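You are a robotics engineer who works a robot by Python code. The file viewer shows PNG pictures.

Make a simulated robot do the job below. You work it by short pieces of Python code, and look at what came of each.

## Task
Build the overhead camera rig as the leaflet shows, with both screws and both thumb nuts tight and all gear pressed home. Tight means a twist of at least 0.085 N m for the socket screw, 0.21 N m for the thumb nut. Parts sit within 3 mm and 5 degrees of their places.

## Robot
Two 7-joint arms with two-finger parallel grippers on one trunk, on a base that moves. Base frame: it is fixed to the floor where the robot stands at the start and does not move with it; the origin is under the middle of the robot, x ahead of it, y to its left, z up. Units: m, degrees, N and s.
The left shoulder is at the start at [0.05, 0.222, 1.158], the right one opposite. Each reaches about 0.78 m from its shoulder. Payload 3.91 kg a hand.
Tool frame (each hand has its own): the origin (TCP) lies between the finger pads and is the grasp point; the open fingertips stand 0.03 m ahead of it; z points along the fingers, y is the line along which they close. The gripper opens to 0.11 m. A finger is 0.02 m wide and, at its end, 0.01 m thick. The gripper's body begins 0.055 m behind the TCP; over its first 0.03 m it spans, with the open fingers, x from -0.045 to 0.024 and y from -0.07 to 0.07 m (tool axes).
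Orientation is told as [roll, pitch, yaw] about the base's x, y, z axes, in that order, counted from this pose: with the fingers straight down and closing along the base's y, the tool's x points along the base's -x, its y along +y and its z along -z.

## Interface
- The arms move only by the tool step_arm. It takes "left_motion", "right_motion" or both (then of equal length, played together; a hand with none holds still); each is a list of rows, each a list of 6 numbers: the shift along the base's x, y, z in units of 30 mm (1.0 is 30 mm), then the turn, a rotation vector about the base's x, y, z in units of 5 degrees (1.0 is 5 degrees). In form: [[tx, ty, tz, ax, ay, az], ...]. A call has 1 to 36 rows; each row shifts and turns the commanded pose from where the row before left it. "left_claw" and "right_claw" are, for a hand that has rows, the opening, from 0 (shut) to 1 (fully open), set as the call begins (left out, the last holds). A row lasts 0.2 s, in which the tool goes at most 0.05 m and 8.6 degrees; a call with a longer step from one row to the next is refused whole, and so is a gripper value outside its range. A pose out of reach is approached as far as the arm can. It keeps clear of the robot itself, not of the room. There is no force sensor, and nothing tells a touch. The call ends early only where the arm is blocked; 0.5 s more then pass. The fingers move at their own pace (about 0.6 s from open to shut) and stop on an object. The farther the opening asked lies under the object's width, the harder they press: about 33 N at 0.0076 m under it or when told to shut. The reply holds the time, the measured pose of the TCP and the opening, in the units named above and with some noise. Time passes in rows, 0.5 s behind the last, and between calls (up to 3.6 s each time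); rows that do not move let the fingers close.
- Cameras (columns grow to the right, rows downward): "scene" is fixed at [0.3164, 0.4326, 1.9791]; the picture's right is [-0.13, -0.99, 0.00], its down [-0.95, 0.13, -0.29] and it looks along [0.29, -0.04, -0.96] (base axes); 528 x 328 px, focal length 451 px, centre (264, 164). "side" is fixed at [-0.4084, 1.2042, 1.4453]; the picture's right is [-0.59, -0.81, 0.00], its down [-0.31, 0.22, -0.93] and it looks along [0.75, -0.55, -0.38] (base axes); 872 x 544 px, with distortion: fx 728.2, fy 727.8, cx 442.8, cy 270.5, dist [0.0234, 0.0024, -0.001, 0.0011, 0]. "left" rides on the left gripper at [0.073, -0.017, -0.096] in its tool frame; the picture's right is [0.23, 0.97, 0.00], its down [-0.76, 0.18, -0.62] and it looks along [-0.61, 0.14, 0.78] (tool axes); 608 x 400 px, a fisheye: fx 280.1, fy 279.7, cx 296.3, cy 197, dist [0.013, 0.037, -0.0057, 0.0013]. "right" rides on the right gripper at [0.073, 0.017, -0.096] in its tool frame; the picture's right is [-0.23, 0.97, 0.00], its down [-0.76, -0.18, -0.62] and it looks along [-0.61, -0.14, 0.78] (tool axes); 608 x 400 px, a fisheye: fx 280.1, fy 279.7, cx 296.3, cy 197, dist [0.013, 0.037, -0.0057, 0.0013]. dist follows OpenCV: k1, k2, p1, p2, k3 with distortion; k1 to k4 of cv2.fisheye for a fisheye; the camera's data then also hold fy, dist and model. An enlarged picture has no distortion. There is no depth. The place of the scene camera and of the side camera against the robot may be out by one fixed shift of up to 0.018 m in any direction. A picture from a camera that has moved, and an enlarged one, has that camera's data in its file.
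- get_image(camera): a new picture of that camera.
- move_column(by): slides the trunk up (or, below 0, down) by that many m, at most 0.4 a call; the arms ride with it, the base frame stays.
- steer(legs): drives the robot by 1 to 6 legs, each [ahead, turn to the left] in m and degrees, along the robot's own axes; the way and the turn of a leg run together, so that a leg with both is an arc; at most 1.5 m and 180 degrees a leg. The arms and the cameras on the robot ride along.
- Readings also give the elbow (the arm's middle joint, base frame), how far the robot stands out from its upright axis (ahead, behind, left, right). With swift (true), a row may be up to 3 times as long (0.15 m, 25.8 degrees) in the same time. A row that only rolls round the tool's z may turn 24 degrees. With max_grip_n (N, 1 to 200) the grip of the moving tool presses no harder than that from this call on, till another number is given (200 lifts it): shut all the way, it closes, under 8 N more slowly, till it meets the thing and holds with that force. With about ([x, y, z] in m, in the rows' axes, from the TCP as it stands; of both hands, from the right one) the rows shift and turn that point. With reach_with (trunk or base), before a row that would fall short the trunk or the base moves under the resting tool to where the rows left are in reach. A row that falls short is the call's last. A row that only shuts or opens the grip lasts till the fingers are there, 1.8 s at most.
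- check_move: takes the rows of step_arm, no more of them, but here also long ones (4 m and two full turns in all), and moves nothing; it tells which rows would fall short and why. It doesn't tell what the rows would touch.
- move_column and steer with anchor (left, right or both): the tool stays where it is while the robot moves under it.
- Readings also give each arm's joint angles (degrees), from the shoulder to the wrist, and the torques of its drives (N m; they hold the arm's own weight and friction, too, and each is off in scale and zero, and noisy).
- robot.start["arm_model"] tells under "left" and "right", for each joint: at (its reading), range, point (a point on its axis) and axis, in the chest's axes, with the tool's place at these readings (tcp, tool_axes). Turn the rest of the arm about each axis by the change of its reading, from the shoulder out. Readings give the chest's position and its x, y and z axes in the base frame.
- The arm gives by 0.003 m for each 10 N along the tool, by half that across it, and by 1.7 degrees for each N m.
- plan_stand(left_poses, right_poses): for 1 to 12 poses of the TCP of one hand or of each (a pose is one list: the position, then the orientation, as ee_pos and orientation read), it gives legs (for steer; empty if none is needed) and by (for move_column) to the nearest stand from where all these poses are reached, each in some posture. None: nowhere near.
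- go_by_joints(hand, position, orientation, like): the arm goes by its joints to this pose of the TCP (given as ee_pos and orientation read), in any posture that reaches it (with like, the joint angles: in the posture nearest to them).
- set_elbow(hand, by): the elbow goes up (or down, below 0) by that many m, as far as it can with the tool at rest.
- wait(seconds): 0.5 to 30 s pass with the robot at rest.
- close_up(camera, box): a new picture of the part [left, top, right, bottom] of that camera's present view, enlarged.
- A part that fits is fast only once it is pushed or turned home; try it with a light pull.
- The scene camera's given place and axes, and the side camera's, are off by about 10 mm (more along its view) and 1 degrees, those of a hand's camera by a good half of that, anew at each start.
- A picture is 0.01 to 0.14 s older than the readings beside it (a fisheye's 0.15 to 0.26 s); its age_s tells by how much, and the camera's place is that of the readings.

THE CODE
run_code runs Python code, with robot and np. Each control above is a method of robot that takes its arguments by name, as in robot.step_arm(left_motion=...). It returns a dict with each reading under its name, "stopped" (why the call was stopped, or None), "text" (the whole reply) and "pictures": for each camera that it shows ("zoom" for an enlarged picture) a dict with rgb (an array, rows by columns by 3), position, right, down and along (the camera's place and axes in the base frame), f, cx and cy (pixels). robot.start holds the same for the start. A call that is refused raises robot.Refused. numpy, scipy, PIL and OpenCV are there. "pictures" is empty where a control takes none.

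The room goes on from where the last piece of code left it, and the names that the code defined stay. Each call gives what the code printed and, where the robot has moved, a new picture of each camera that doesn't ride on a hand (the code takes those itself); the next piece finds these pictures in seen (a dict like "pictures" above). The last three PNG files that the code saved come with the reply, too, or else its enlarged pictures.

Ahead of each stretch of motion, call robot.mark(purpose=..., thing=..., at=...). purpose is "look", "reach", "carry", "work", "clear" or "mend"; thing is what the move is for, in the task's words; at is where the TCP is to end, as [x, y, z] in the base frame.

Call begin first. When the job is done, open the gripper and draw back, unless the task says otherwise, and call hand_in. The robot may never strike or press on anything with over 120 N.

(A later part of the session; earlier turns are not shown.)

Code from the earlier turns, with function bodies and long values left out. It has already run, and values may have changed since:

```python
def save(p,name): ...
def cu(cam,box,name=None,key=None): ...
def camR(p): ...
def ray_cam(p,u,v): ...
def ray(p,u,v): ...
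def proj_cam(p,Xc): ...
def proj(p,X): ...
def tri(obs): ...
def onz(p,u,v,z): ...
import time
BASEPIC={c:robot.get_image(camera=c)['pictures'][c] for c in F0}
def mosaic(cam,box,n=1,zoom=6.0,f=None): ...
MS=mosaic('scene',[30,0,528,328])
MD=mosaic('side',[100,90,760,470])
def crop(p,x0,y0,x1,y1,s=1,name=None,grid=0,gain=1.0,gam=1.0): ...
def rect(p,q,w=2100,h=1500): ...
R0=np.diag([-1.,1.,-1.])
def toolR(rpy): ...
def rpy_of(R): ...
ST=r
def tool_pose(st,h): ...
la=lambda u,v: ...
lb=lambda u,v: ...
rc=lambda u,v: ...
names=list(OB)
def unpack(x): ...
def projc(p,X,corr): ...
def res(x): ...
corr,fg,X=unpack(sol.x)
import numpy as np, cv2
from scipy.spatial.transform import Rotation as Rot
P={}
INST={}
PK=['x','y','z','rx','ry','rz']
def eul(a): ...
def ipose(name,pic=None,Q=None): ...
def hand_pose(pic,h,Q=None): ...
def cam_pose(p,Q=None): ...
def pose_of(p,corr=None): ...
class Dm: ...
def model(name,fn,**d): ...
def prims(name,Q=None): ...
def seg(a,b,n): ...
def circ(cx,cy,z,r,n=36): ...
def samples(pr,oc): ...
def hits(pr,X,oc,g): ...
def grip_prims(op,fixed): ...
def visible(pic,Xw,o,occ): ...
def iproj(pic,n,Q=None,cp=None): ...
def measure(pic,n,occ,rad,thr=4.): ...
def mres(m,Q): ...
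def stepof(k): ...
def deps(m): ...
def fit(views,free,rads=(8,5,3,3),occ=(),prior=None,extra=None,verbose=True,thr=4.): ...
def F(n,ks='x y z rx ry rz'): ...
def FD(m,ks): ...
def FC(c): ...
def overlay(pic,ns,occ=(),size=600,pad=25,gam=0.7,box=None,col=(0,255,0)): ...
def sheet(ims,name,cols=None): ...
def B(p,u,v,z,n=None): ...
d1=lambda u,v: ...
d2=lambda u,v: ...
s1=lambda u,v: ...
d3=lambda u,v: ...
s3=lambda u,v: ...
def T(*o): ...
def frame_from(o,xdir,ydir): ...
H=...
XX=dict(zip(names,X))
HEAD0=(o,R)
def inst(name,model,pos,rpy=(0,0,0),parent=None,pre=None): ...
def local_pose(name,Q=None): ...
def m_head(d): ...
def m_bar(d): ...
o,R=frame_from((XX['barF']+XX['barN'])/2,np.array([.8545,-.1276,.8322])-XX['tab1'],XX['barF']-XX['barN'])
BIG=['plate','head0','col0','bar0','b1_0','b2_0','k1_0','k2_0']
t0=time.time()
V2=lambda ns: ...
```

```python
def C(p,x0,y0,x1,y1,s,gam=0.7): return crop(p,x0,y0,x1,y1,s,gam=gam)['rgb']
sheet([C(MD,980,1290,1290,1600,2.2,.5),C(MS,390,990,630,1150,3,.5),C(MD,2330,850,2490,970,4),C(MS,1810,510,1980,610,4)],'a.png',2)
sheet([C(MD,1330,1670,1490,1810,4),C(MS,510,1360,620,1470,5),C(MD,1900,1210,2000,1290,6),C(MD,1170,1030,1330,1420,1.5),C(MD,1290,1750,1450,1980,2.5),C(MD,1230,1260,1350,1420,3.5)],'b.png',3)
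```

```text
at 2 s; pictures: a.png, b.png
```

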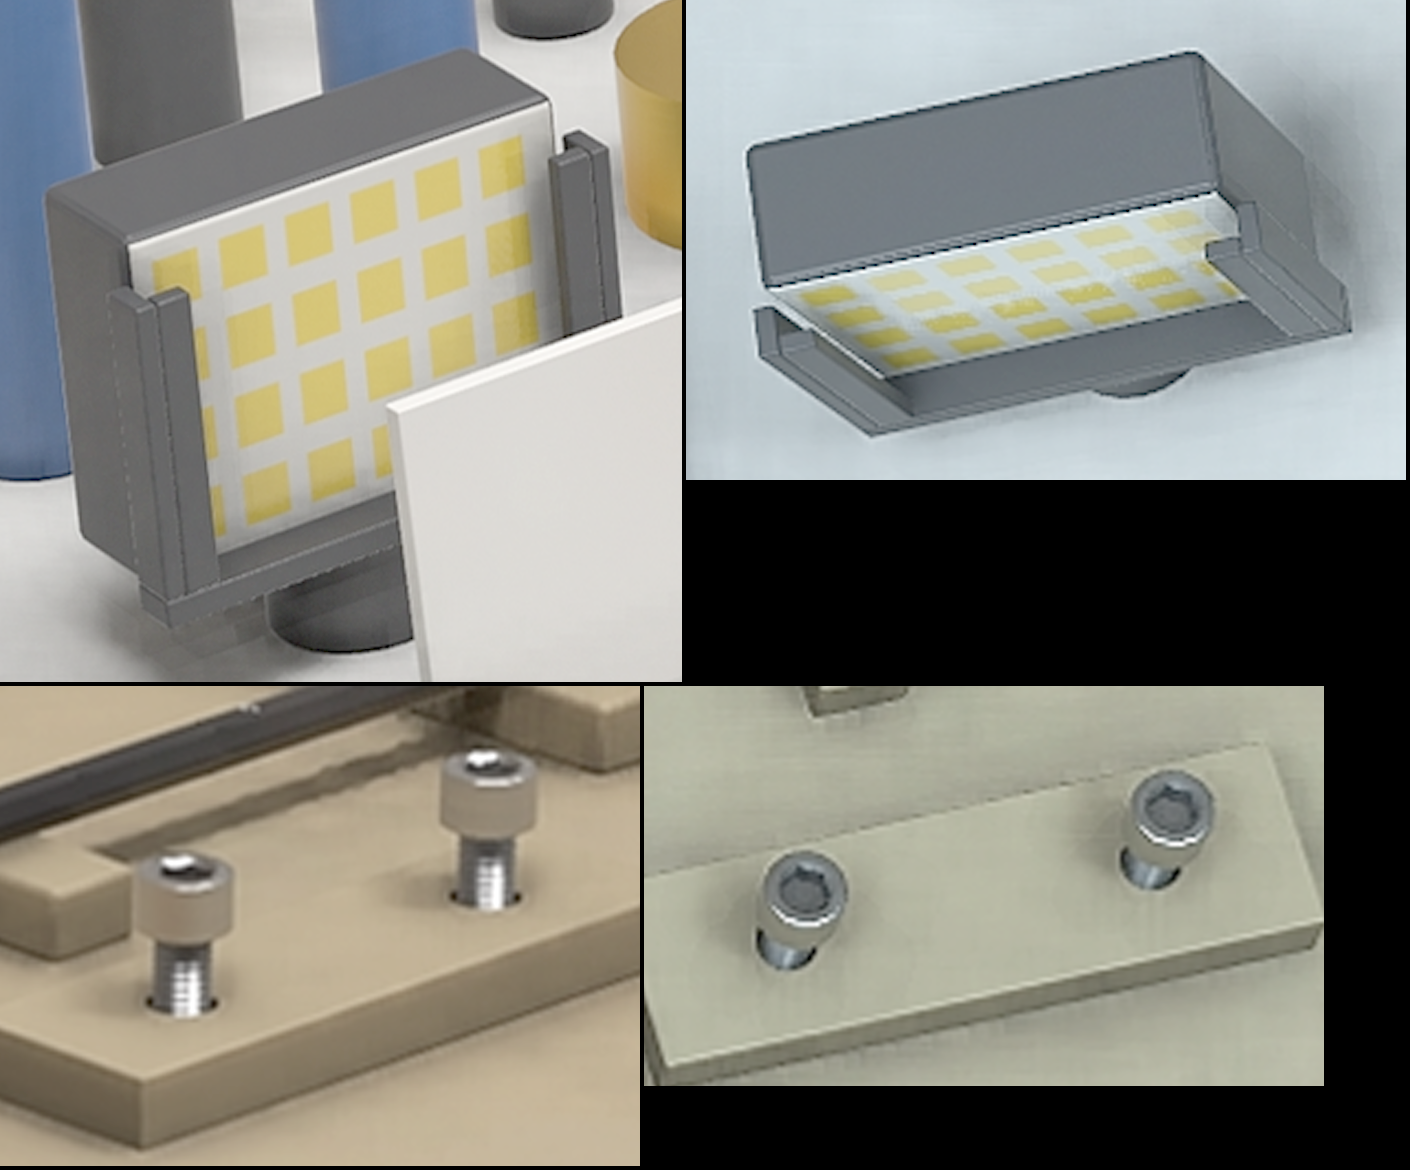

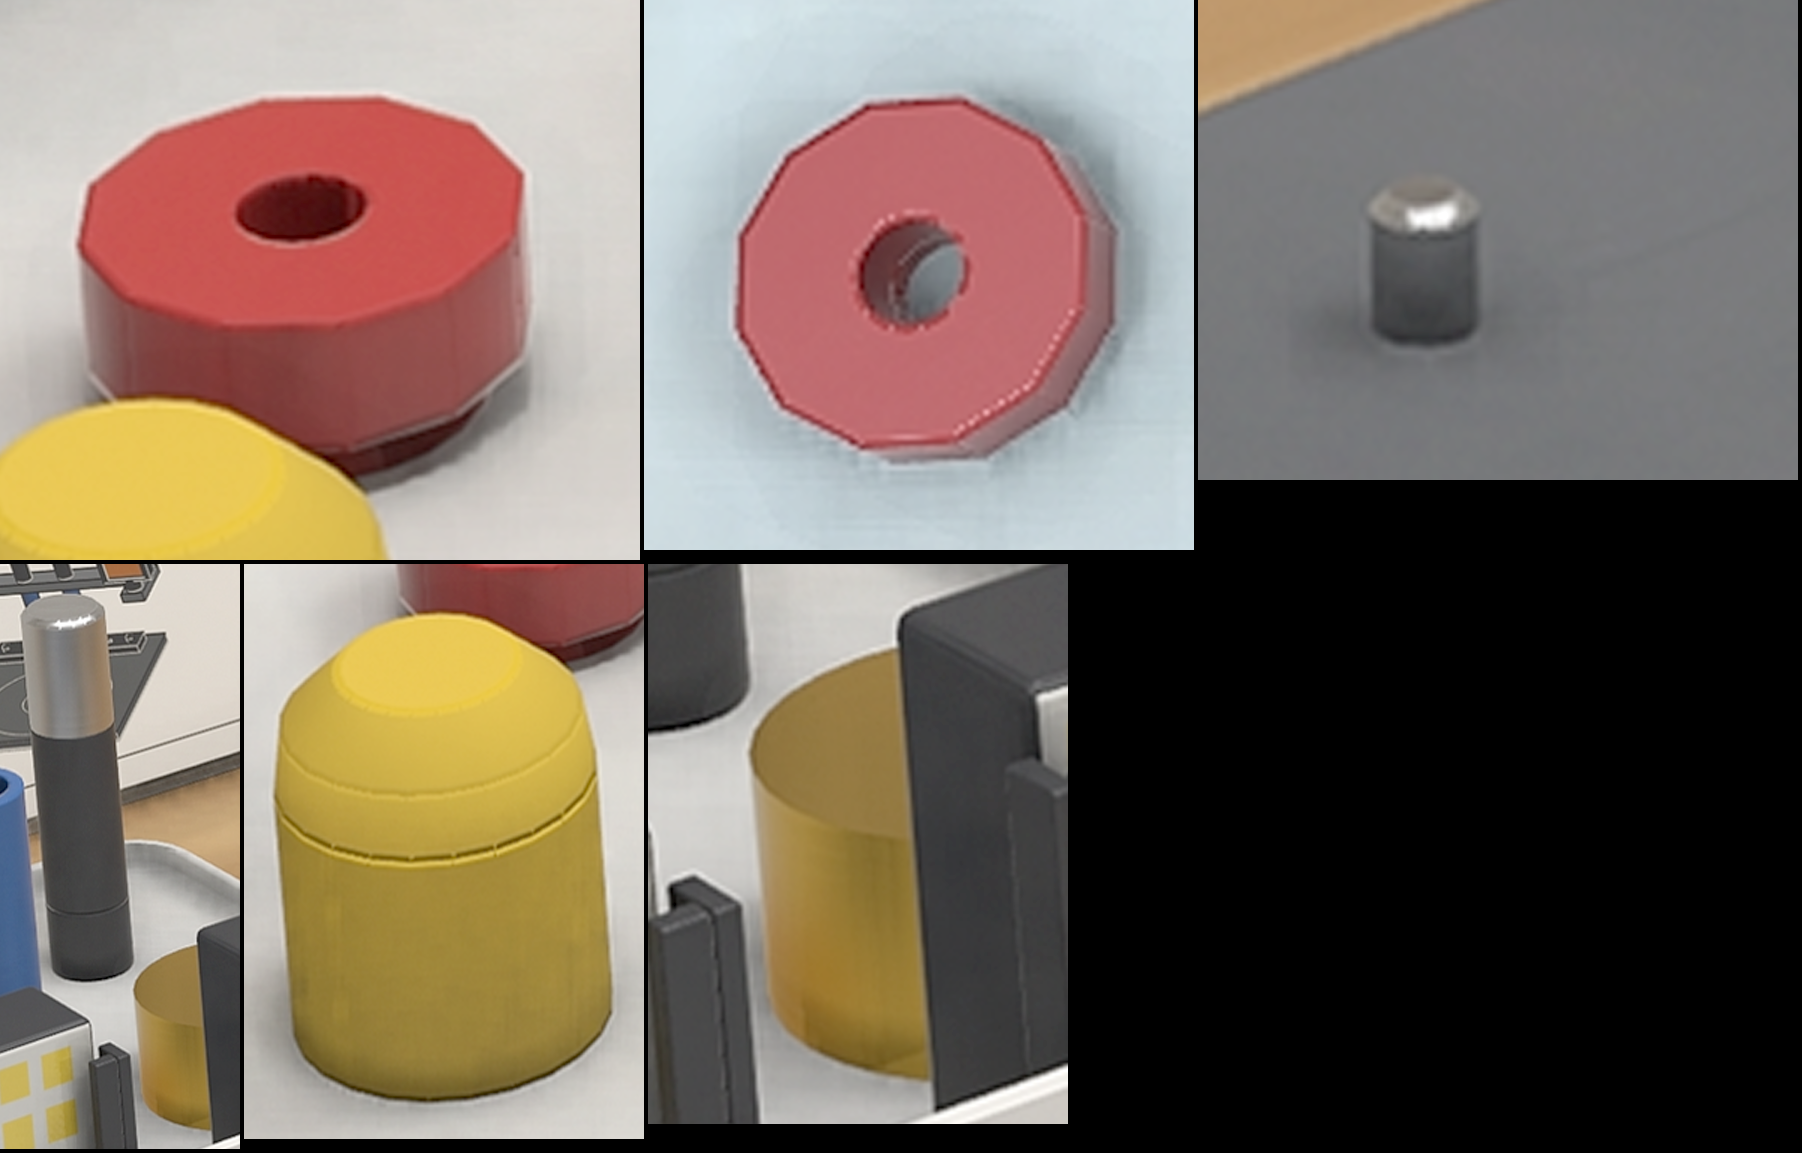

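```python
ZT=.8203
P['col:H']=.248;P['col:SH']=.264
def poly(n,rf,z,ph=0):
    R_=rf/np.cos(np.pi/n); a=ph+(np.arange(n+1)+.5)*2*np.pi/n
    return [('line',(R_*np.cos(a[i]),R_*np.sin(a[i]),z),(R_*np.cos(a[i+1]),R_*np.sin(a[i+1]),z),4) for i in range(n)]
model('nut',lambda d:[('cyl',0,0,d.r,d.z0,d.H,''),('circ',0,0,d.H,d.ri,20)]+poly(12,d.r,d.H)+poly(12,d.r,d.z0)+[('cyl',0,0,d.rb,0,d.z0,'b')],r=.0148,ri=.004,H=.014,z0=.004,rb=.012)
model('screw',lambda d:[('cyl',0,0,d.r,d.L,d.L+d.h,'tbs',5),('cyl',0,0,d.sr,0.001,d.L,'s',10)],r=.005,L=.016,h=.006,sr=.003)
def m_light(d):
    pr=[('box',d.x0,d.x1,-d.W,d.W,d.z0,d.H,'tbv'),('cyl',0,0,d.fr,0,d.z0,'bs',4),('box',d.rx0,d.x0,-d.ry1,d.ry1,d.lz0,d.lz1,'tb',8)]
    for s in(1,-1):
        a,b=sorted((s*d.ry0,s*d.ry1)); pr.append(('box',d.rx0,d.x0,a,b,d.lz1,d.rz,'tv',3))
        a,b=sorted((s*d.ly,s*d.ry0)); pr.append(('box',d.rx0,d.lx,a,b,d.lz1,d.rz,'tv',3))
    return pr
model('light',m_light,x0=-.011,x1=.011,W=.032,z0=.017,H=.0672,fr=.011,rx0=-.018,ry0=.0318,ry1=.0345,lz0=.015,lz1=.018,rz=.062,ly=.027,lx=-.0155)
inst('lL0','light',(.6603,.7555,ZT),(0,0,5.7)); inst('lR0','light',(.6700,.6558,ZT),(0,0,5.7))
model('filt',lambda d:[('box',-d.t,d.t,-d.W,d.W,0,d.H,'tv')],t=.0015,W=.031,H=.055)
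inst('white0','filt',(.5858,.7477,.8894-.055),(0,0,5.7)); inst('orange0','filt',(.5955,.648,.8896-.055),(0,0,5.7))
model('camera',lambda d:[('box',-d.a,d.a,-d.b,d.b,d.z0,d.H,'tbv'),('cyl',0,0,d.r,0,d.z0,'s',5),('box',-d.rl,d.rl,d.ri,d.ro,d.H,d.H+d.rh,'t',5),('box',-d.rl,d.rl,-d.ro,-d.ri,d.H,d.H+d.rh,'t',5)],a=.024,b=.028,z0=.026,H=.066,r=.02,rl=.016,ri=.018,ro=.0215,rh=.004)
inst('camera0','camera',(.5018,.6387,ZT),(0,0,5.7))
model('batt',lambda d:[('box',-d.a,d.a,-d.b,d.b,0,d.H,'tv')],a=.022,b=.017,H=.02)
inst('batt0','batt',(.4223,.7053,ZT),(0,0,98.5))
model('wind',lambda d:[('cyl',0,0,d.r,0,d.h,'bs'),('circ',0,0,d.H,d.rt),('circ',0,0,d.h,d.r),('cyl',0,0,d.r*.8,d.h,d.H-.003,'')],r=.0155,h=.03,H=.043,rt=.0085)
inst('wind0','wind',(.4494,.7891,ZT))
model('mic',lambda d:[('cyl',0,0,d.r,0,d.H-.0015,'bs',16),('circ',0,0,d.h,d.r),('circ',0,0,d.H,d.r-.0012)],r=.009,H=.084,h=.06)
inst('mic0','mic',(.808,.6524,ZT))
model('cw',lambda d:[('cyl',0,0,d.r,0,d.H,'tbs',6),('circ',0,0,d.H,d.ri,20)],r=.022,H=.025,ri=.0045)
inst('cw0','cw',np.r_[onz(MS,750,884,ZT+.025)[:2],ZT])
inst('n1_0','nut',np.r_[XX['n1'][:2],ZT],(0,0,5.7)); inst('n2_0','nut',np.r_[XX['n2'][:2],ZT],(0,0,0))
inst('s1_0','screw',np.r_[XX['s1'][:2],ZT]); inst('s2_0','screw',np.r_[XX['s2'][:2],ZT])
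SMALL=['lL0','lR0','white0','orange0','camera0','batt0','wind0','mic0','cw0','n1_0','n2_0','s1_0','s2_0']
ALL0=BIG+SMALL
fit(V2(['lL0','lR0']),F('lL0','x y rz')+F('lR0','x y rz')+FD('light','x0 x1 W z0 H fr rx0 ry0 ry1 lz0 lz1 rz ly lx'),rads=(5,4,3,2),occ=ALL0);
fit(V2(['white0','orange0']),F('white0','x y z ry rz')+F('orange0','x y z ry rz')+FD('filt','t W'),rads=(4,3,2),occ=ALL0);
fit(V2(['camera0']),F('camera0','x y rz')+FD('camera','a b z0 H r rl ri ro rh'),rads=(5,3,2),occ=ALL0);
fit(V2(['batt0']),F('batt0','x y rz')+FD('batt','a b H'),rads=(5,3,2),occ=ALL0);
fit(V2(['wind0']),F('wind0','x y')+FD('wind','r h H rt'),rads=(6,4,3,2),occ=ALL0);
fit(V2(['mic0']),F('mic0','x y')+FD('mic','r h H'),rads=(5,3,2),occ=ALL0);
fit(V2(['cw0']),F('cw0','x y')+FD('cw','r ri H'),rads=(6,4,3,2),occ=ALL0);
fit(V2(['n1_0','n2_0']),F('n1_0','x y rz')+F('n2_0','x y rz')+FD('nut','r ri H z0 rb'),rads=(4,3,2,2),occ=ALL0);
fit(V2(['s1_0','s2_0']),F('s1_0','x y')+F('s2_0','x y')+FD('screw','r L h sr'),rads=(3,2,2),occ=ALL0);
sheet([overlay(p,[n],occ=ALL0,size=370) for n in['lL0','white0','camera0','batt0','wind0','mic0'] for p in(MS,MD)],'a.png',4)
sheet([overlay(p,[n],occ=ALL0,size=370) for n in['cw0','n1_0','n2_0','s1_0'] for p in(MS,MD)],'b.png',4)
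```

```text
lL0.x=656.31(0.11) lL0.y=755.07(0.03) lL0.rz=5.68(0.10) lR0.x=666.35(0.11) lR0.y=655.38(0.04) lR0.rz=5.77(0.10) light:x0=-6.77(0.12) light:x1=14.74(0.13) light:W=31.44(0.05) light:z0=16.77(0.17) light:H=67.53(0.05) light:fr=11.62(0.07) light:rx0=-14.21(0.12) light:ry0=32.05(0.05) light:ry1=34.88(0.05) light:lz0=16.22(0.11) light:lz1=19.72(0.09) light:rz=61.91(0.05) light:ly=27.27(0.06) light:lx=-11.37(0.14)
   scene/lL0 n=186/207 mad=0.40 scene/lR0 n=174/202 mad=0.40 side/lL0 n=170/185 mad=0.34 side/lR0 n=164/169 mad=0.29
white0.x=582.53(0.24) white0.y=747.58(0.06) white0.z=834.51(0.07) white0.ry=3.46(0.29) white0.rz=5.76(0.18) orange0.x=592.71(0.27) orange0.y=647.84(0.07) orange0.z=834.48(0.07) orange0.ry=3.40(0.31) orange0.rz=5.93(0.20) filt:t=1.55(0.05) filt:W=31.29(0.04)
   scene/white0 n=53/55 mad=0.15 scene/orange0 n=55/55 mad=0.21 side/white0 n=54/55 mad=0.22 side/orange0 n=55/55 mad=0.18
camera0.x=502.02(0.06) camera0.y=638.79(0.05) camera0.rz=5.85(0.16) camera:a=23.19(0.06) camera:b=27.21(0.06) camera:z0=24.82(0.18) camera:H=65.50(0.07) camera:r=19.88(0.12) camera:rl=15.92(0.09) camera:ri=17.63(0.11) camera:ro=21.39(0.11) camera:rh=4.45(0.09)
   scene/camera0 n=101/115 mad=0.19 side/camera0 n=101/122 mad=0.27
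batt0.x=422.35(0.07) batt0.y=705.52(0.07) batt0.rz=98.43(0.22) batt:a=21.93(0.06) batt:b=16.86(0.07) batt:H=20.41(0.09)
   scene/batt0 n=55/55 mad=0.42 side/batt0 n=52/55 mad=0.36
wind0.x=449.72(0.05) wind0.y=788.97(0.04) wind:r=15.93(0.03) wind:h=29.03(0.10) wind:H=41.00(0.12) wind:rt=9.32(0.09)
   scene/wind0 n=88/116 mad=0.24 side/wind0 n=83/104 mad=0.19
mic0.x=807.74(0.07) mic0.y=652.58(0.04) mic:r=8.89(0.04) mic:h=57.98(0.10) mic:H=84.86(0.09)
   scene/mic0 n=110/110 mad=0.17 side/mic0 n=104/110 mad=0.16
cw0.x=734.59(0.08) cw0.y=652.58(0.06) cw:r=21.88(0.05) cw:ri=4.56(0.10) cw:H=24.03(0.14)
   scene/cw0 n=87/87 mad=0.06 side/cw0 n=25/26 mad=0.05
n1_0.x=794.39(0.07) n1_0.y=834.61(0.05) n1_0.rz=-3.67(1.39) n2_0.x=513.03(0.06) n2_0.y=745.26(0.05) n2_0.rz=-3.17(1.17) nut:r=14.53(0.03) nut:ri=4.24(0.05) nut:H=13.88(0.05) nut:z0=3.93(0.09) nut:rb=11.78(0.10)
   scene/n1_0 n=93/95 mad=0.35 scene/n2_0 n=96/96 mad=0.30 side/n1_0 n=112/113 mad=0.55 side/n2_0 n=96/97 mad=0.36
s1_0.x=830.23(0.10) s1_0.y=143.43(0.08) s2_0.x=835.12(0.10) s2_0.y=99.60(0.09) screw:r=4.90(0.04) screw:L=15.87(0.10) screw:h=5.63(0.11) screw:sr=3.37(0.08)
   scene/s1_0 n=75/80 mad=0.23 scene/s2_0 n=73/80 mad=0.20 side/s1_0 n=72/88 mad=0.43 side/s2_0 n=76/88 mad=0.31
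at 2 s; pictures: a.png, b.png
```

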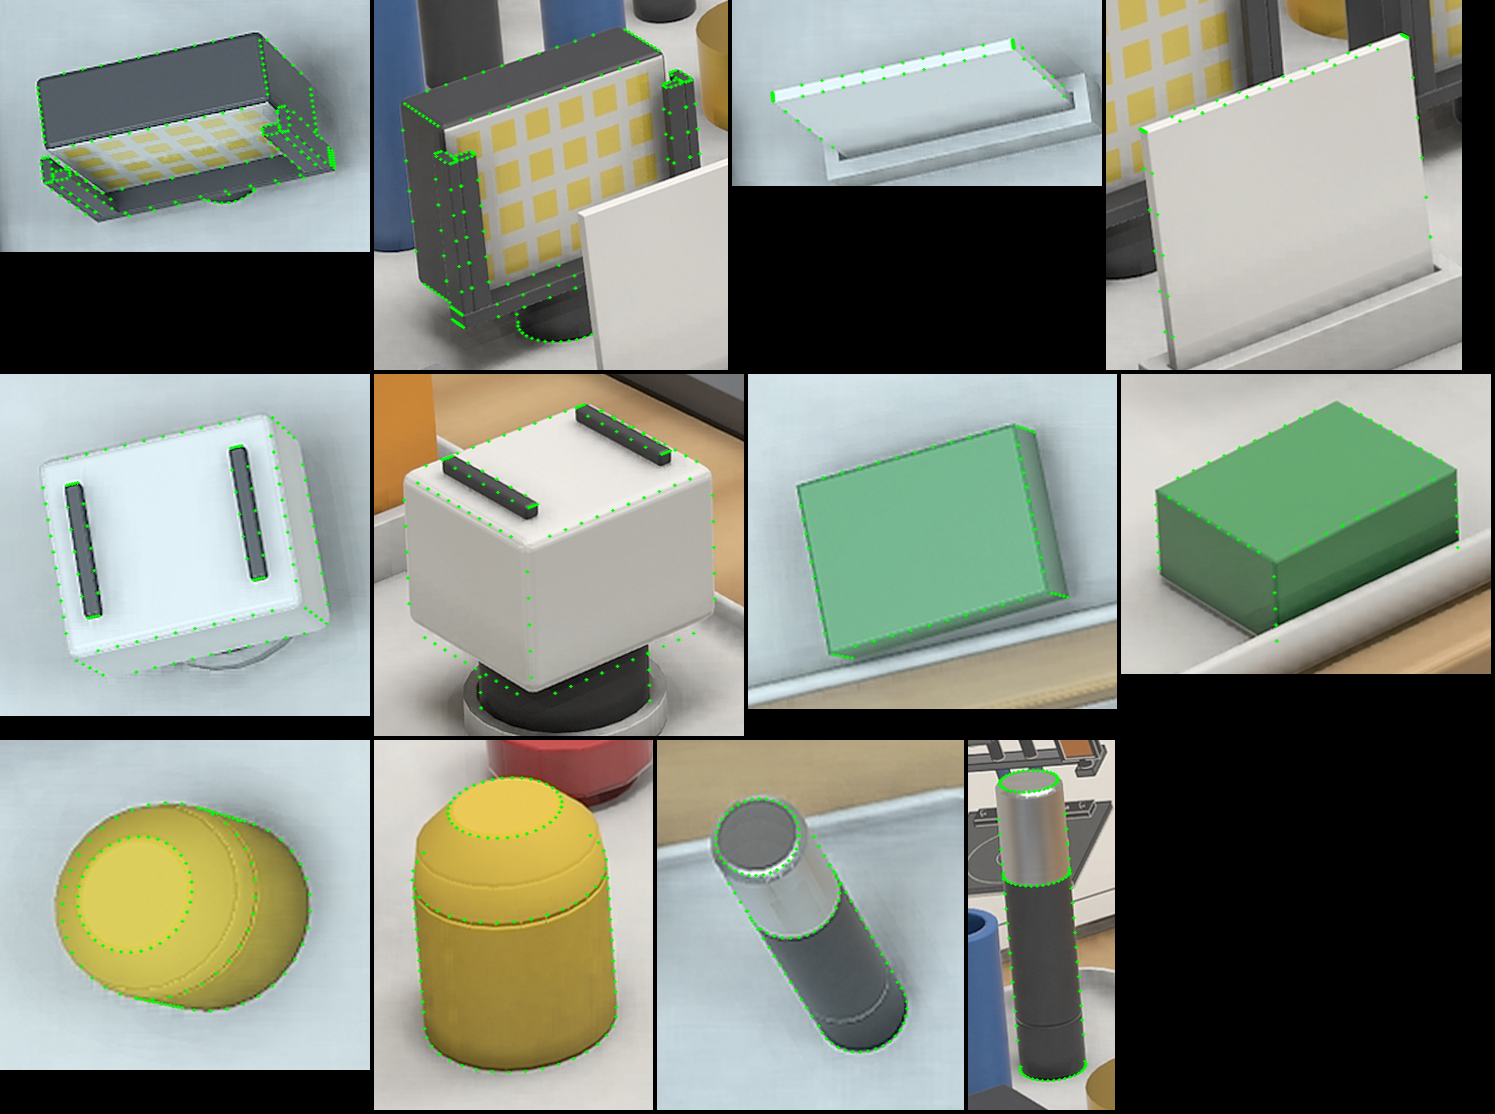

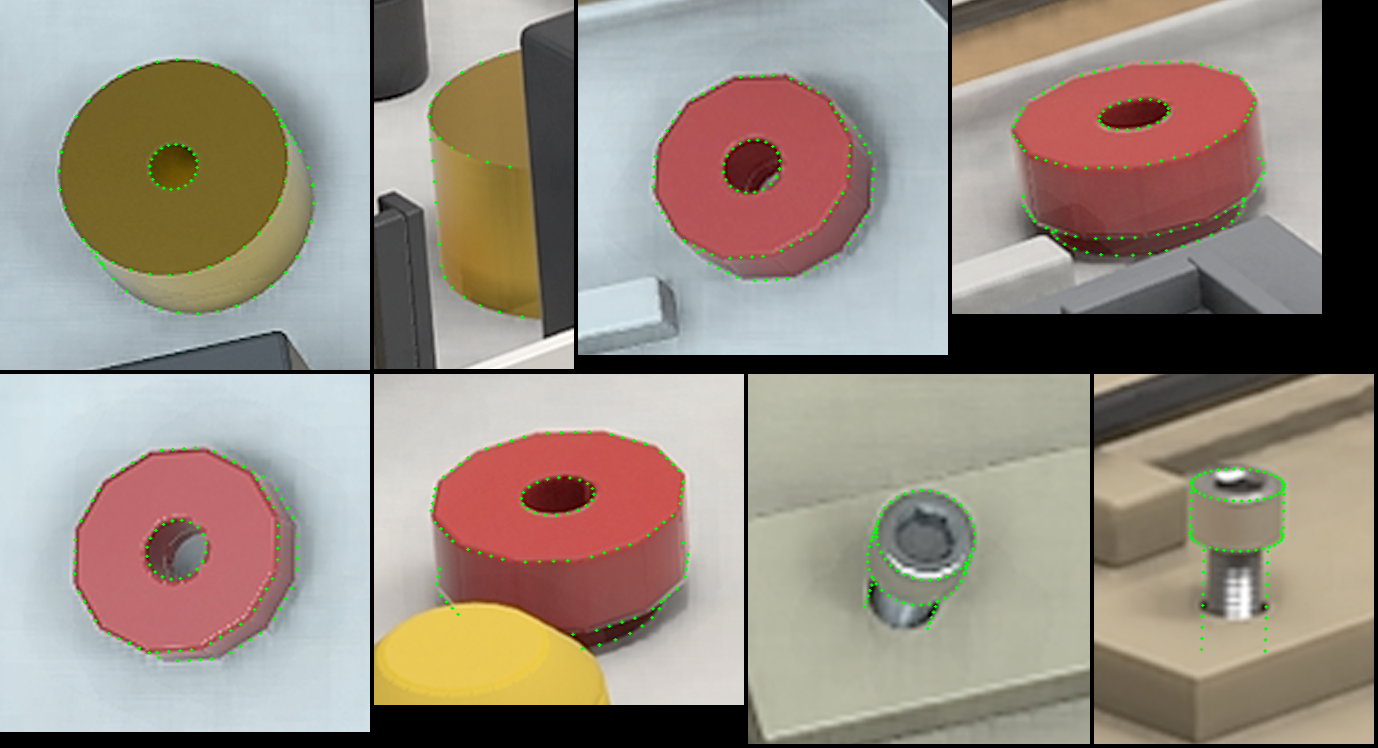

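```python
P['camera:z0']=.028
fit(V2(['camera0']),F('camera0','x y rz')+FD('camera','a b z0 H r rl ri ro rh'),rads=(4,3,2),occ=ALL0);
p=cu('side',[560,300,872,544],'a.png'); PB=p
p=cu('right',[150,0,450,130],'b.png'); PB2=p
p=cu('left',[150,0,450,130],'c.png'); PB3=p
for h in('left','right'):
    b=BASEPIC[h]; b['cam']=h
    print(h,[onz(b,u,2,0)[:2] for u in(100,200,300,400,500)])
b=BASEPIC['scene']; b['cam']='scene'; print([onz(b,u,327,0.2)[:2] for u in(100,300,400,500)])
```

```text
camera0.x=501.95(0.06) camera0.y=638.80(0.05) camera0.rz=5.86(0.16) camera:a=23.26(0.06) camera:b=27.20(0.06) camera:z0=27.33(0.11) camera:H=65.54(0.07) camera:r=19.89(0.12) camera:rl=15.97(0.08) camera:ri=17.64(0.11) camera:ro=21.37(0.11) camera:rh=4.42(0.09)
   scene/camera0 n=102/115 mad=0.30 side/camera0 n=116/122 mad=0.28
left [array([ 0.2525, -0.5744]), array([ 0.2258, -0.0783]), array([0.1536, 0.3336]), array([0.0255, 0.7349]), array([-0.1845,  1.1973])]
right [array([-0.0678, -0.7953]), array([ 0.1307, -0.3366]), array([0.2506, 0.0671]), array([0.3154, 0.4867]), array([0.3337, 0.9978])]
[array([0.2991, 1.0257]), array([0.2059, 0.2918]), array([ 0.1592, -0.076 ]), array([ 0.1125, -0.4443])]
at 2 s; pictures: a.png, b.png, c.png
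```

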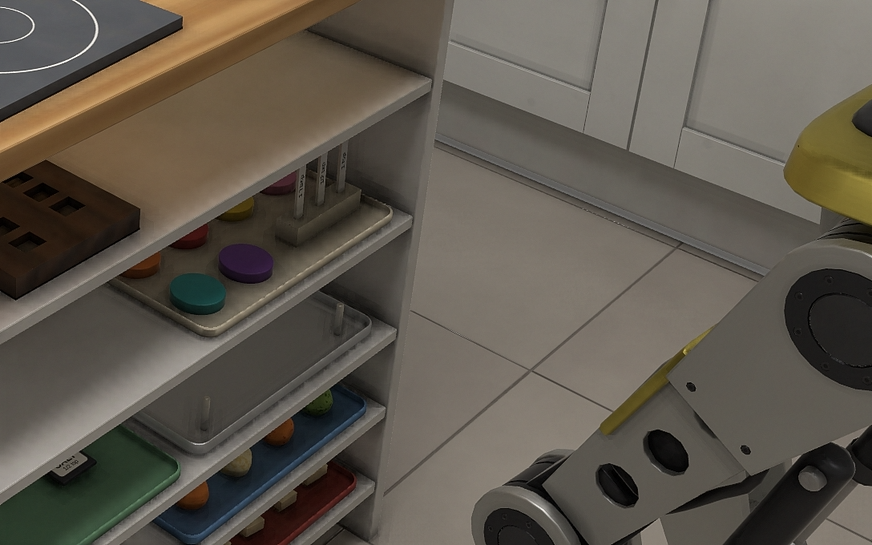

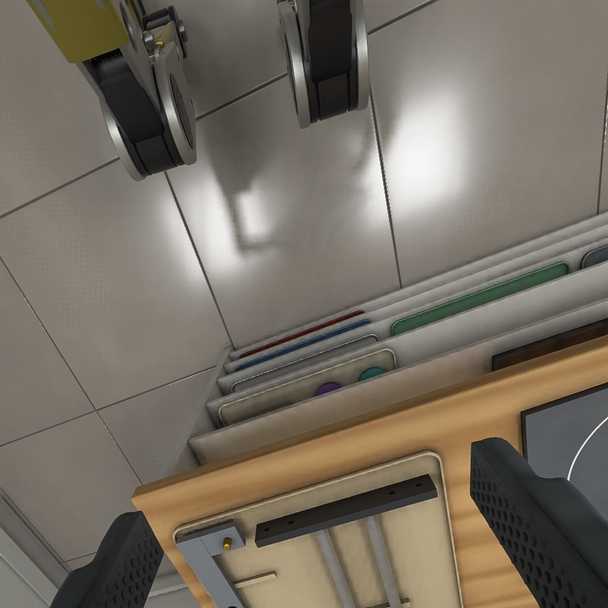

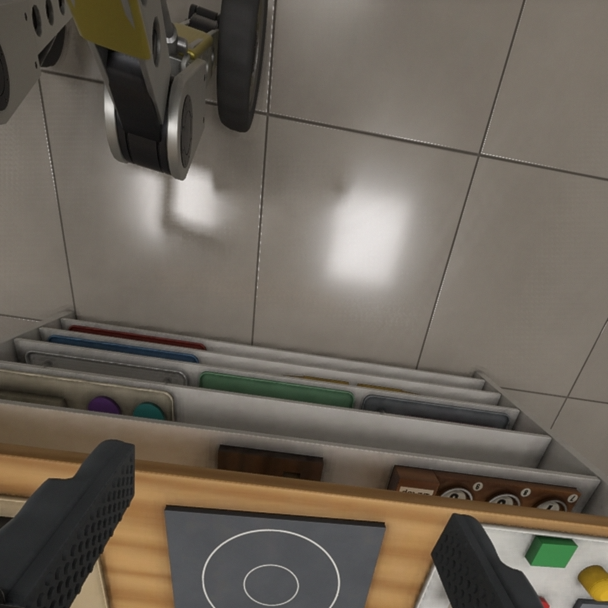

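```python
for q in(PB2,PB3): q['st']=ST
print('left knee',tri([(PB3,(150,172)),(PB2,(333,120))]), tri([(PB,(473,520)),(PB3,(180,178)),(PB2,(362,112))]))
print('wheel front',onz(PB3,236,130,0.1))
print('shelf corners',tri([(PB,(431,82)),(PB2,(191,440))]),tri([(PB,(411,217)),(PB2,(208,402))]),tri([(PB,(385,408)),(PB2,(224,365))]))
cR,cL=XX['cR'],XX['cL']; u=(cL-cR)/np.linalg.norm(cL-cR); nrm=np.array([u[1],-u[0],0]); print('counter yaw',np.degrees(np.arctan2(nrm[1],nrm[0])),'dist',cR@nrm, 'ends',cR@u,cL@u)
print('back edge',onz(MS,2300,0,.8152)@nrm, onz(MS,50,378,.8152)@nrm, onz(MS,1180,158,.8152)@nrm)
for n in ALL0: t,R=ipose(n); print(n,'depth %.3f along %.3f'%(t@nrm-cR@nrm,t@u))
def pl(pos,rpy): return [float(v) for v in list(pos)+list(rpy)]
r=robot.plan_stand(right_poses=[pl((.83,.143,.87),(0,0,7)),pl((.697,.312,.87),(0,0,7)),pl((.694,-.13,.85),(0,0,7))]); print(r['text'])
r=robot.plan_stand(left_poses=[pl((.795,.777,.92),(0,0,7)),pl((.684,.43,1.2),(0,0,7)),pl((.568,.858,.86),(0,0,7))]); print(r['text'])
r=robot.check_move(right_motion=[[10,0,-8,0,0,0]]); print(r['text'])
```

```text
left knee (array([0.1815, 0.1183, 0.4537]), array([0.0005, 0.0005])) (array([0.1798, 0.1576, 0.4449]), array([0.0002, 0.0024, 0.0025]))
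wheel front [0.0808 0.1849 0.1   ]
shelf corners (array([ 0.4961, -0.1711,  0.6258]), array([0.0002, 0.0002])) (array([ 0.4953, -0.1697,  0.459 ]), array([0.0006, 0.0006])) (array([ 0.4977, -0.1747,  0.1958]), array([0.0003, 0.0003]))
counter yaw 5.707209416511814 dist 0.45777164203794696 ends -0.25043137052637726 0.8679431395558531
back edge 1.101319429102785 1.1367742462840527 1.1362035355040028
plate depth 0.163 along 0.327
head0 depth 0.193 along 0.797
col0 depth 0.078 along -0.015
bar0 depth 0.220 along -0.199
b1_0 depth 0.341 along 0.694
b2_0 depth 0.341 along 0.634
k1_0 depth 0.411 along 0.694
k2_0 depth 0.411 along 0.634
lL0 depth 0.270 along 0.686
lR0 depth 0.270 along 0.586
white0 depth 0.196 along 0.686
orange0 depth 0.196 along 0.586
camera0 depth 0.105 along 0.586
batt0 depth 0.033 along 0.660
wind0 depth 0.068 along 0.740
mic0 depth 0.411 along 0.569
cw0 depth 0.338 along 0.576
n1_0 depth 0.416 along 0.751
n2_0 depth 0.127 along 0.691
s1_0 depth 0.383 along 0.060
s2_0 depth 0.383 along 0.016
legs: [[0.0, 45.0], [0.2121, 0.0], [0.0, 15.0]]
by: 0.0
legs: [[0.0, 81.9], [0.5303, 0.0], [0.0, -141.9]]
by: 0.0
right hand would fall short: row 1 (row 1: the arm is stretched; short by 0.076 m and 0.0 degrees; no clear posture reaches the last pose from here; it does with the base 0.2 m ahead and 0.0 to the left; with reach_with the robot looks for a place from which the rows are in reach)
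at 2 s; pictures: scene, side
```

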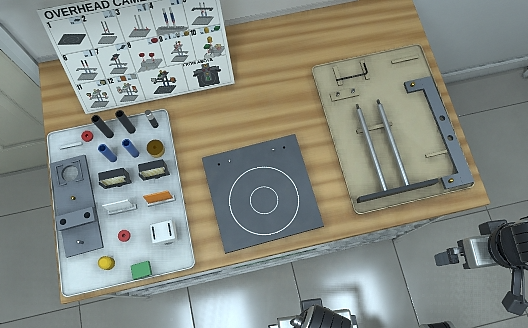

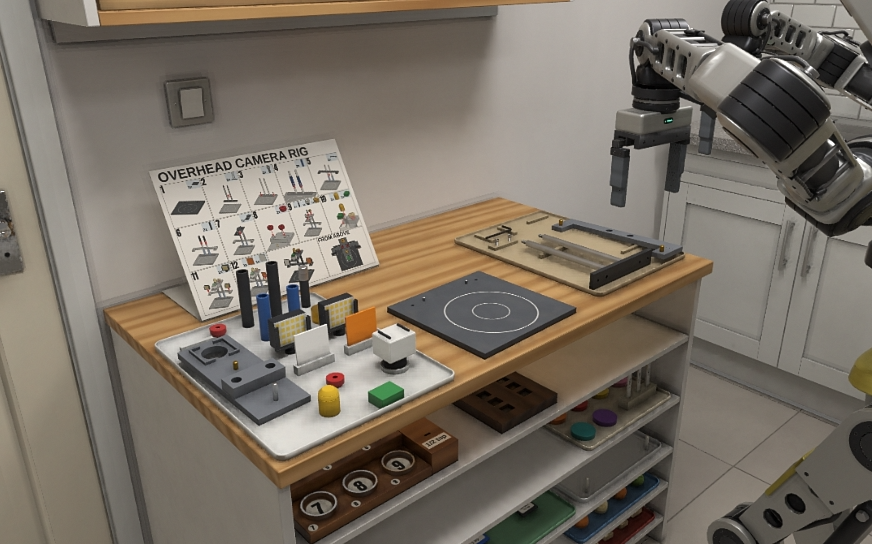

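```python
HD=cu('side',[560,0,872,215]); HD['st']=ST
HD2=mosaic('side',[590,0,760,130]); HD2['st']=ST
HS=mosaic('scene',[420,200,528,328]); HS['st']=ST
HS2=mosaic('scene',[255,285,380,328]); HS2['st']=ST
def axes_overlay(pic,h,segs,gam=0.6,s=1.0):
    q=crop(pic,0,0,pic['rgb'].shape[1],pic['rgb'].shape[0],s,gam=gam); im=q['rgb'].copy(); t,R=hand_pose(pic,h)
    for pts,col in segs:
        uv=proj(q,np.array(pts)@R.T+t)-.5; cv2.polylines(im,[np.int32(uv*16)],False,col,1,cv2.LINE_AA,4)
    return im
def rectz(x0,x1,y0,y1,z): return [(x0,y0,z),(x1,y0,z),(x1,y1,z),(x0,y1,z),(x0,y0,z)]
def cirz(r,z): return [(r*np.cos(a),r*np.sin(a),z) for a in np.linspace(0,2*np.pi,49)]
segs=[(rectz(-.045,.024,-.07,.07,-.055),(0,255,0)),(rectz(-.045,.024,-.07,.07,-.085),(0,255,0)),(cirz(.035,-.11),(255,0,0)),(cirz(.045,-.15),(255,255,0)),(cirz(.045,-.19),(0,255,255)),([(0,0,.03),(0,0,-.25)],(255,0,255))]
sheet([axes_overlay(HD2,'left',segs,s=1.1)],'a.png'); sheet([axes_overlay(HS,'right',segs,s=1.3)],'b.png'); sheet([axes_overlay(HS2,'left',segs,s=1.5)],'c.png')
print(HD2['rgb'].shape,HS['rgb'].shape,HS2['rgb'].shape)
```

```text
(778, 1017, 3) (768, 649, 3) (328, 751, 3)
at 2 s; pictures: a.png, b.png, c.png
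```

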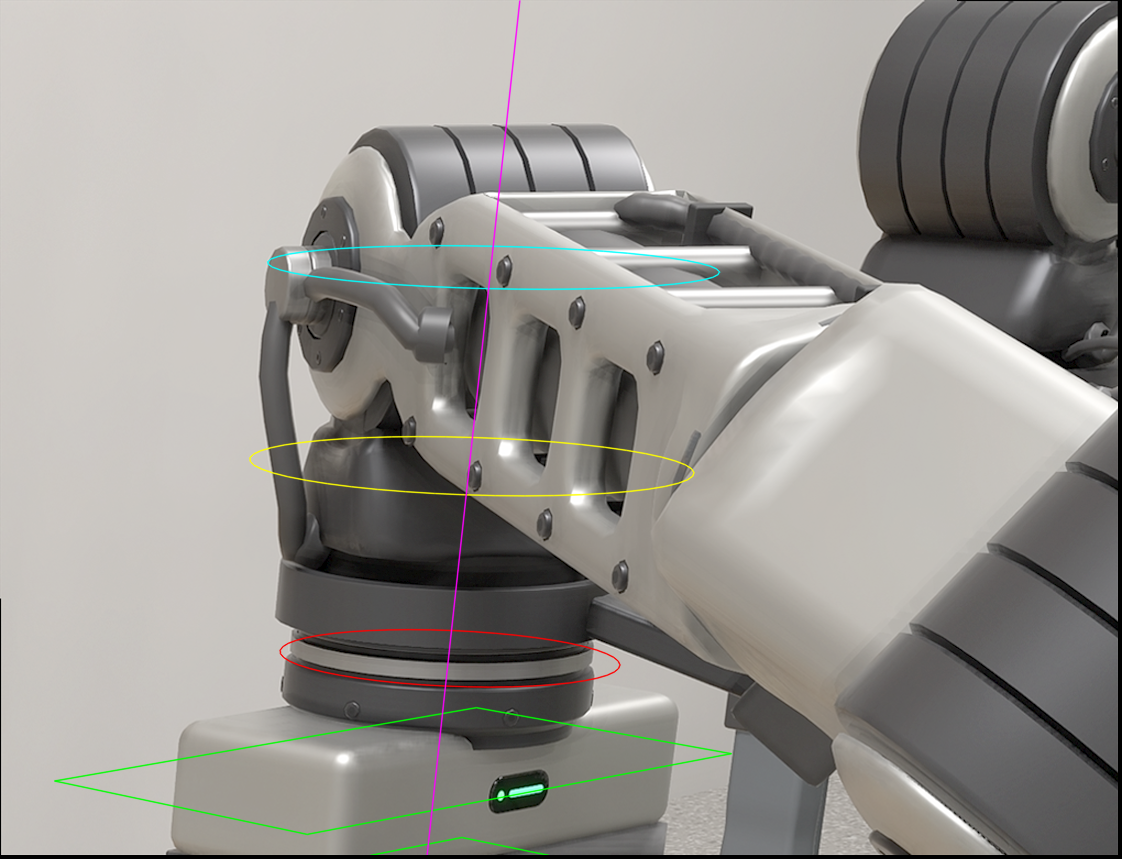

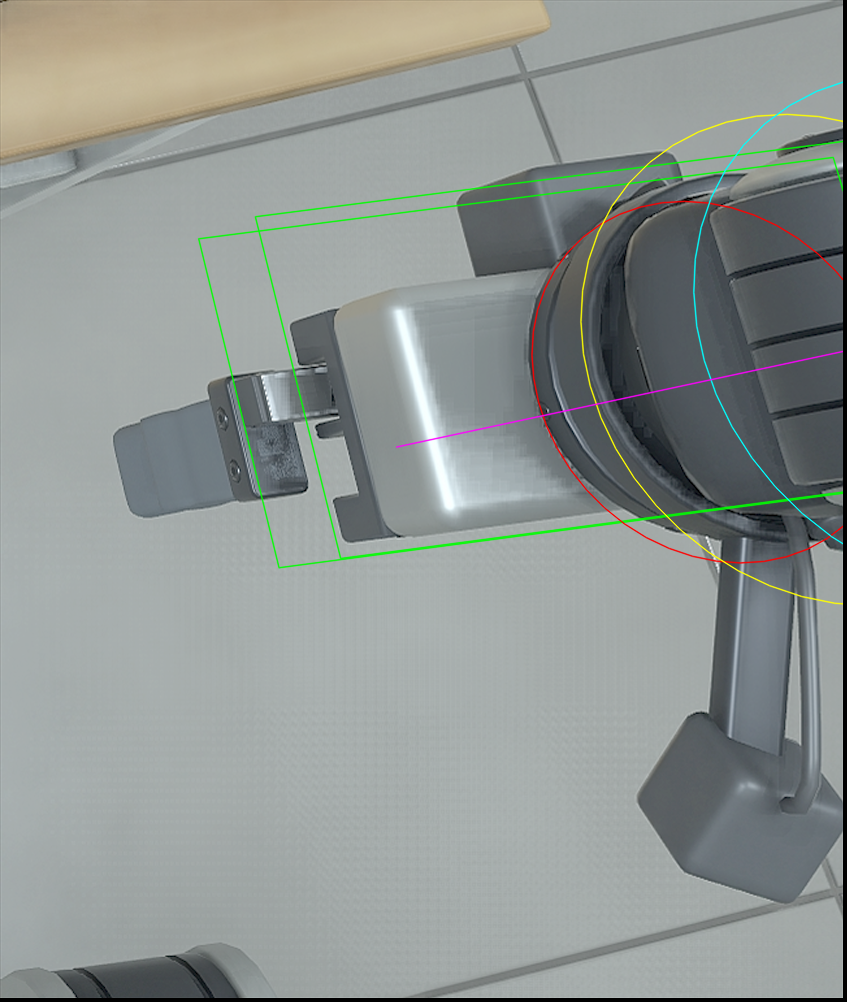

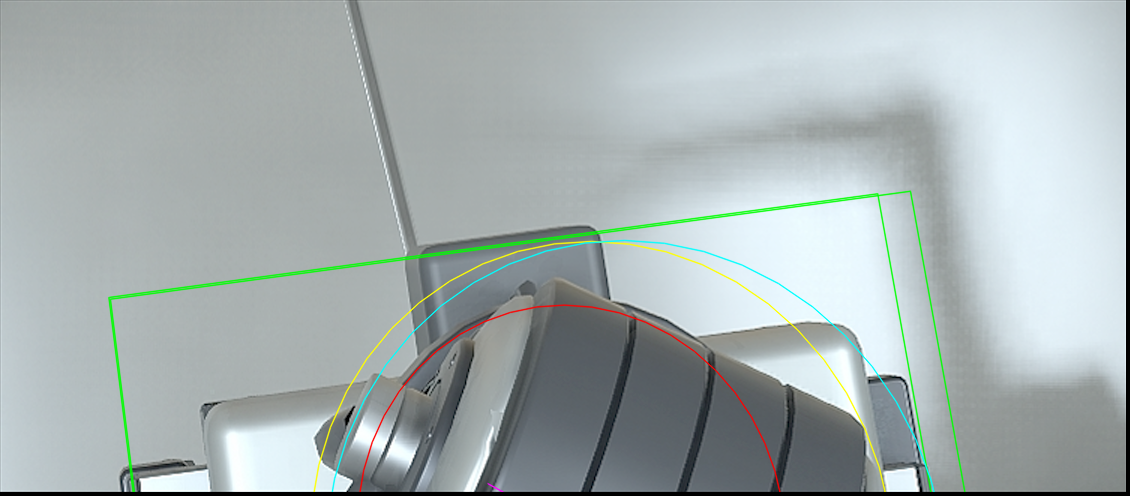

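```python
src2=r'''
AM=robot.start['arm_model']
def fk(h,q,full=False):
    m=AM[h]; R=np.eye(3); t=np.zeros(3); pts=[]; axs=[]
    for i in range(7):
        a=np.array(m['axis'][i],float); a/=np.linalg.norm(a); p=np.array(m['point'][i],float)
        pts.append(R@p+t); axs.append(R@a)
        Ri=cv2.Rodrigues(a*np.radians(q[i]-m['at'][i]))[0]
        t=R@(p-Ri@p)+t; R=R@Ri
    T=R@np.array(m['tcp'])+t; Rt=R@np.array(m['tool_axes']).T
    return (T,Rt,np.array(pts),np.array(axs)) if full else (T,Rt)
def rv(R): return Rot.from_matrix(R).as_rotvec()
def chest_of(st): return np.array(st['chest position'],float),np.array(st['chest axes'],float).T
def ik(h,pos,R,q0,chest,n=60,center=0.0):
    c,C=chest; pos=C.T@(np.array(pos)-c); R=C.T@R; q=np.array(q0,float); rg=np.array(AM[h]['range'],float)
    for it in range(n):
        T,Rt,pts,axs=fk(h,q,True); e=np.r_[pos-T,0.2*rv(R@Rt.T)]
        if np.abs(e).max()<2e-5 and (center==0 or it>20): break
        J=np.r_[np.cross(axs,T-pts).T,0.2*axs.T]
        Jp=J.T@np.linalg.inv(J@J.T+1e-5*np.eye(6)); dq=Jp@e
        if center:
            u=(q-rg.mean(1))/(rg[:,1]-rg[:,0])*2; dq+=(np.eye(7)-Jp@J)@(-center*u**3)
        dq=np.degrees(dq); dq*=min(1,10/np.abs(dq).max()); q=np.clip(q+dq,rg[:,0]+1,rg[:,1]-1)
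    T,Rt,pts,axs=fk(h,q,True)
    return q,np.linalg.norm(pos-T),np.degrees(np.linalg.norm(rv(R@Rt.T))),pts@C.T+c
def TR(yaw,pitch=0,roll=0):
    """tool axes: fingers lean forward (away from the camera side) by pitch, hand turned by yaw"""
    return eul((0,0,yaw))@eul((0,-pitch,0))@eul((roll,0,0))@R0
'''
open('lib2.py','w').write(src2); exec(src2)
for h in('left','right'):
    print(h,fk(h,[0,0,0,0,0,0,0],True)[:2]); print(fk(h,[0,0,0,90,0,0,0],True)[:2]); print(fk(h,[30,10,0,60,0,-90,0],True)[:2]);print(fk(h,[30,10,0,60,0,90,0],True)[:2])
# reach probes (nothing moves)
t,R=tool_pose(ST,'right')
for dist in(.54,.555,.565,.575,.583):
    w=np.array([.05+np.sqrt(dist**2-.1**2),-.222,1.157-.1]); tg=w-[0,0,.19]
    r=robot.check_move(right_motion=[list(map(float,np.r_[(tg-t)/.03,0,0,0]))]); print(dist,r['text'])
print(r.keys())
```

```text
left (array([ 0.0501,  0.2221, -0.7756]), array([[-1.    ,  0.0001,  0.0001],
       [ 0.0001,  1.    , -0.    ],
       [-0.0001, -0.    , -1.    ]]))
(array([ 0.548 ,  0.2221, -0.3176]), array([[ 0.0001,  0.0002,  1.    ],
       [ 0.0001,  1.    , -0.0002],
       [-1.    ,  0.0001,  0.0001]]))
(array([ 0.4994,  0.3304, -0.4495]), array([[-0.9962, -0.0867, -0.0064],
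       [-0.0867,  0.9848,  0.1505],
       [-0.0067,  0.1505, -0.9886]]))
(array([ 0.5019,  0.2732, -0.0738]), array([[ 0.9962, -0.0868,  0.0065],
       [ 0.0868,  0.9848, -0.1506],
       [ 0.0067,  0.1505,  0.9886]]))
right (array([ 0.0499, -0.2222, -0.7756]), array([[-1.    , -0.    , -0.0001],
       [-0.    ,  1.    , -0.0001],
       [ 0.0001, -0.0001, -1.    ]]))
(array([ 0.548 , -0.2221, -0.3178]), array([[-0.0001, -0.0001,  1.    ],
       [ 0.    ,  1.    ,  0.0001],
       [-1.    ,  0.    , -0.0001]]))
(array([ 0.4993, -0.3304, -0.4496]), array([[-0.9962,  0.0867, -0.0067],
       [ 0.0867,  0.9848, -0.1504],
       [-0.0065, -0.1504, -0.9886]]))
(array([ 0.502 , -0.2733, -0.0739]), array([[ 0.9962,  0.0867,  0.0067],
       [-0.0867,  0.9848,  0.1504],
       [ 0.0065, -0.1504,  0.9886]]))
0.54 every row is in reach
0.555 every row is in reach
0.565 every row is in reach
0.575 every row is in reach
0.583 every row is in reach
dict_keys(['stopped', 'text', 'every row is in reach', 'pictures'])
at 2 s; pictures: scene, side
```

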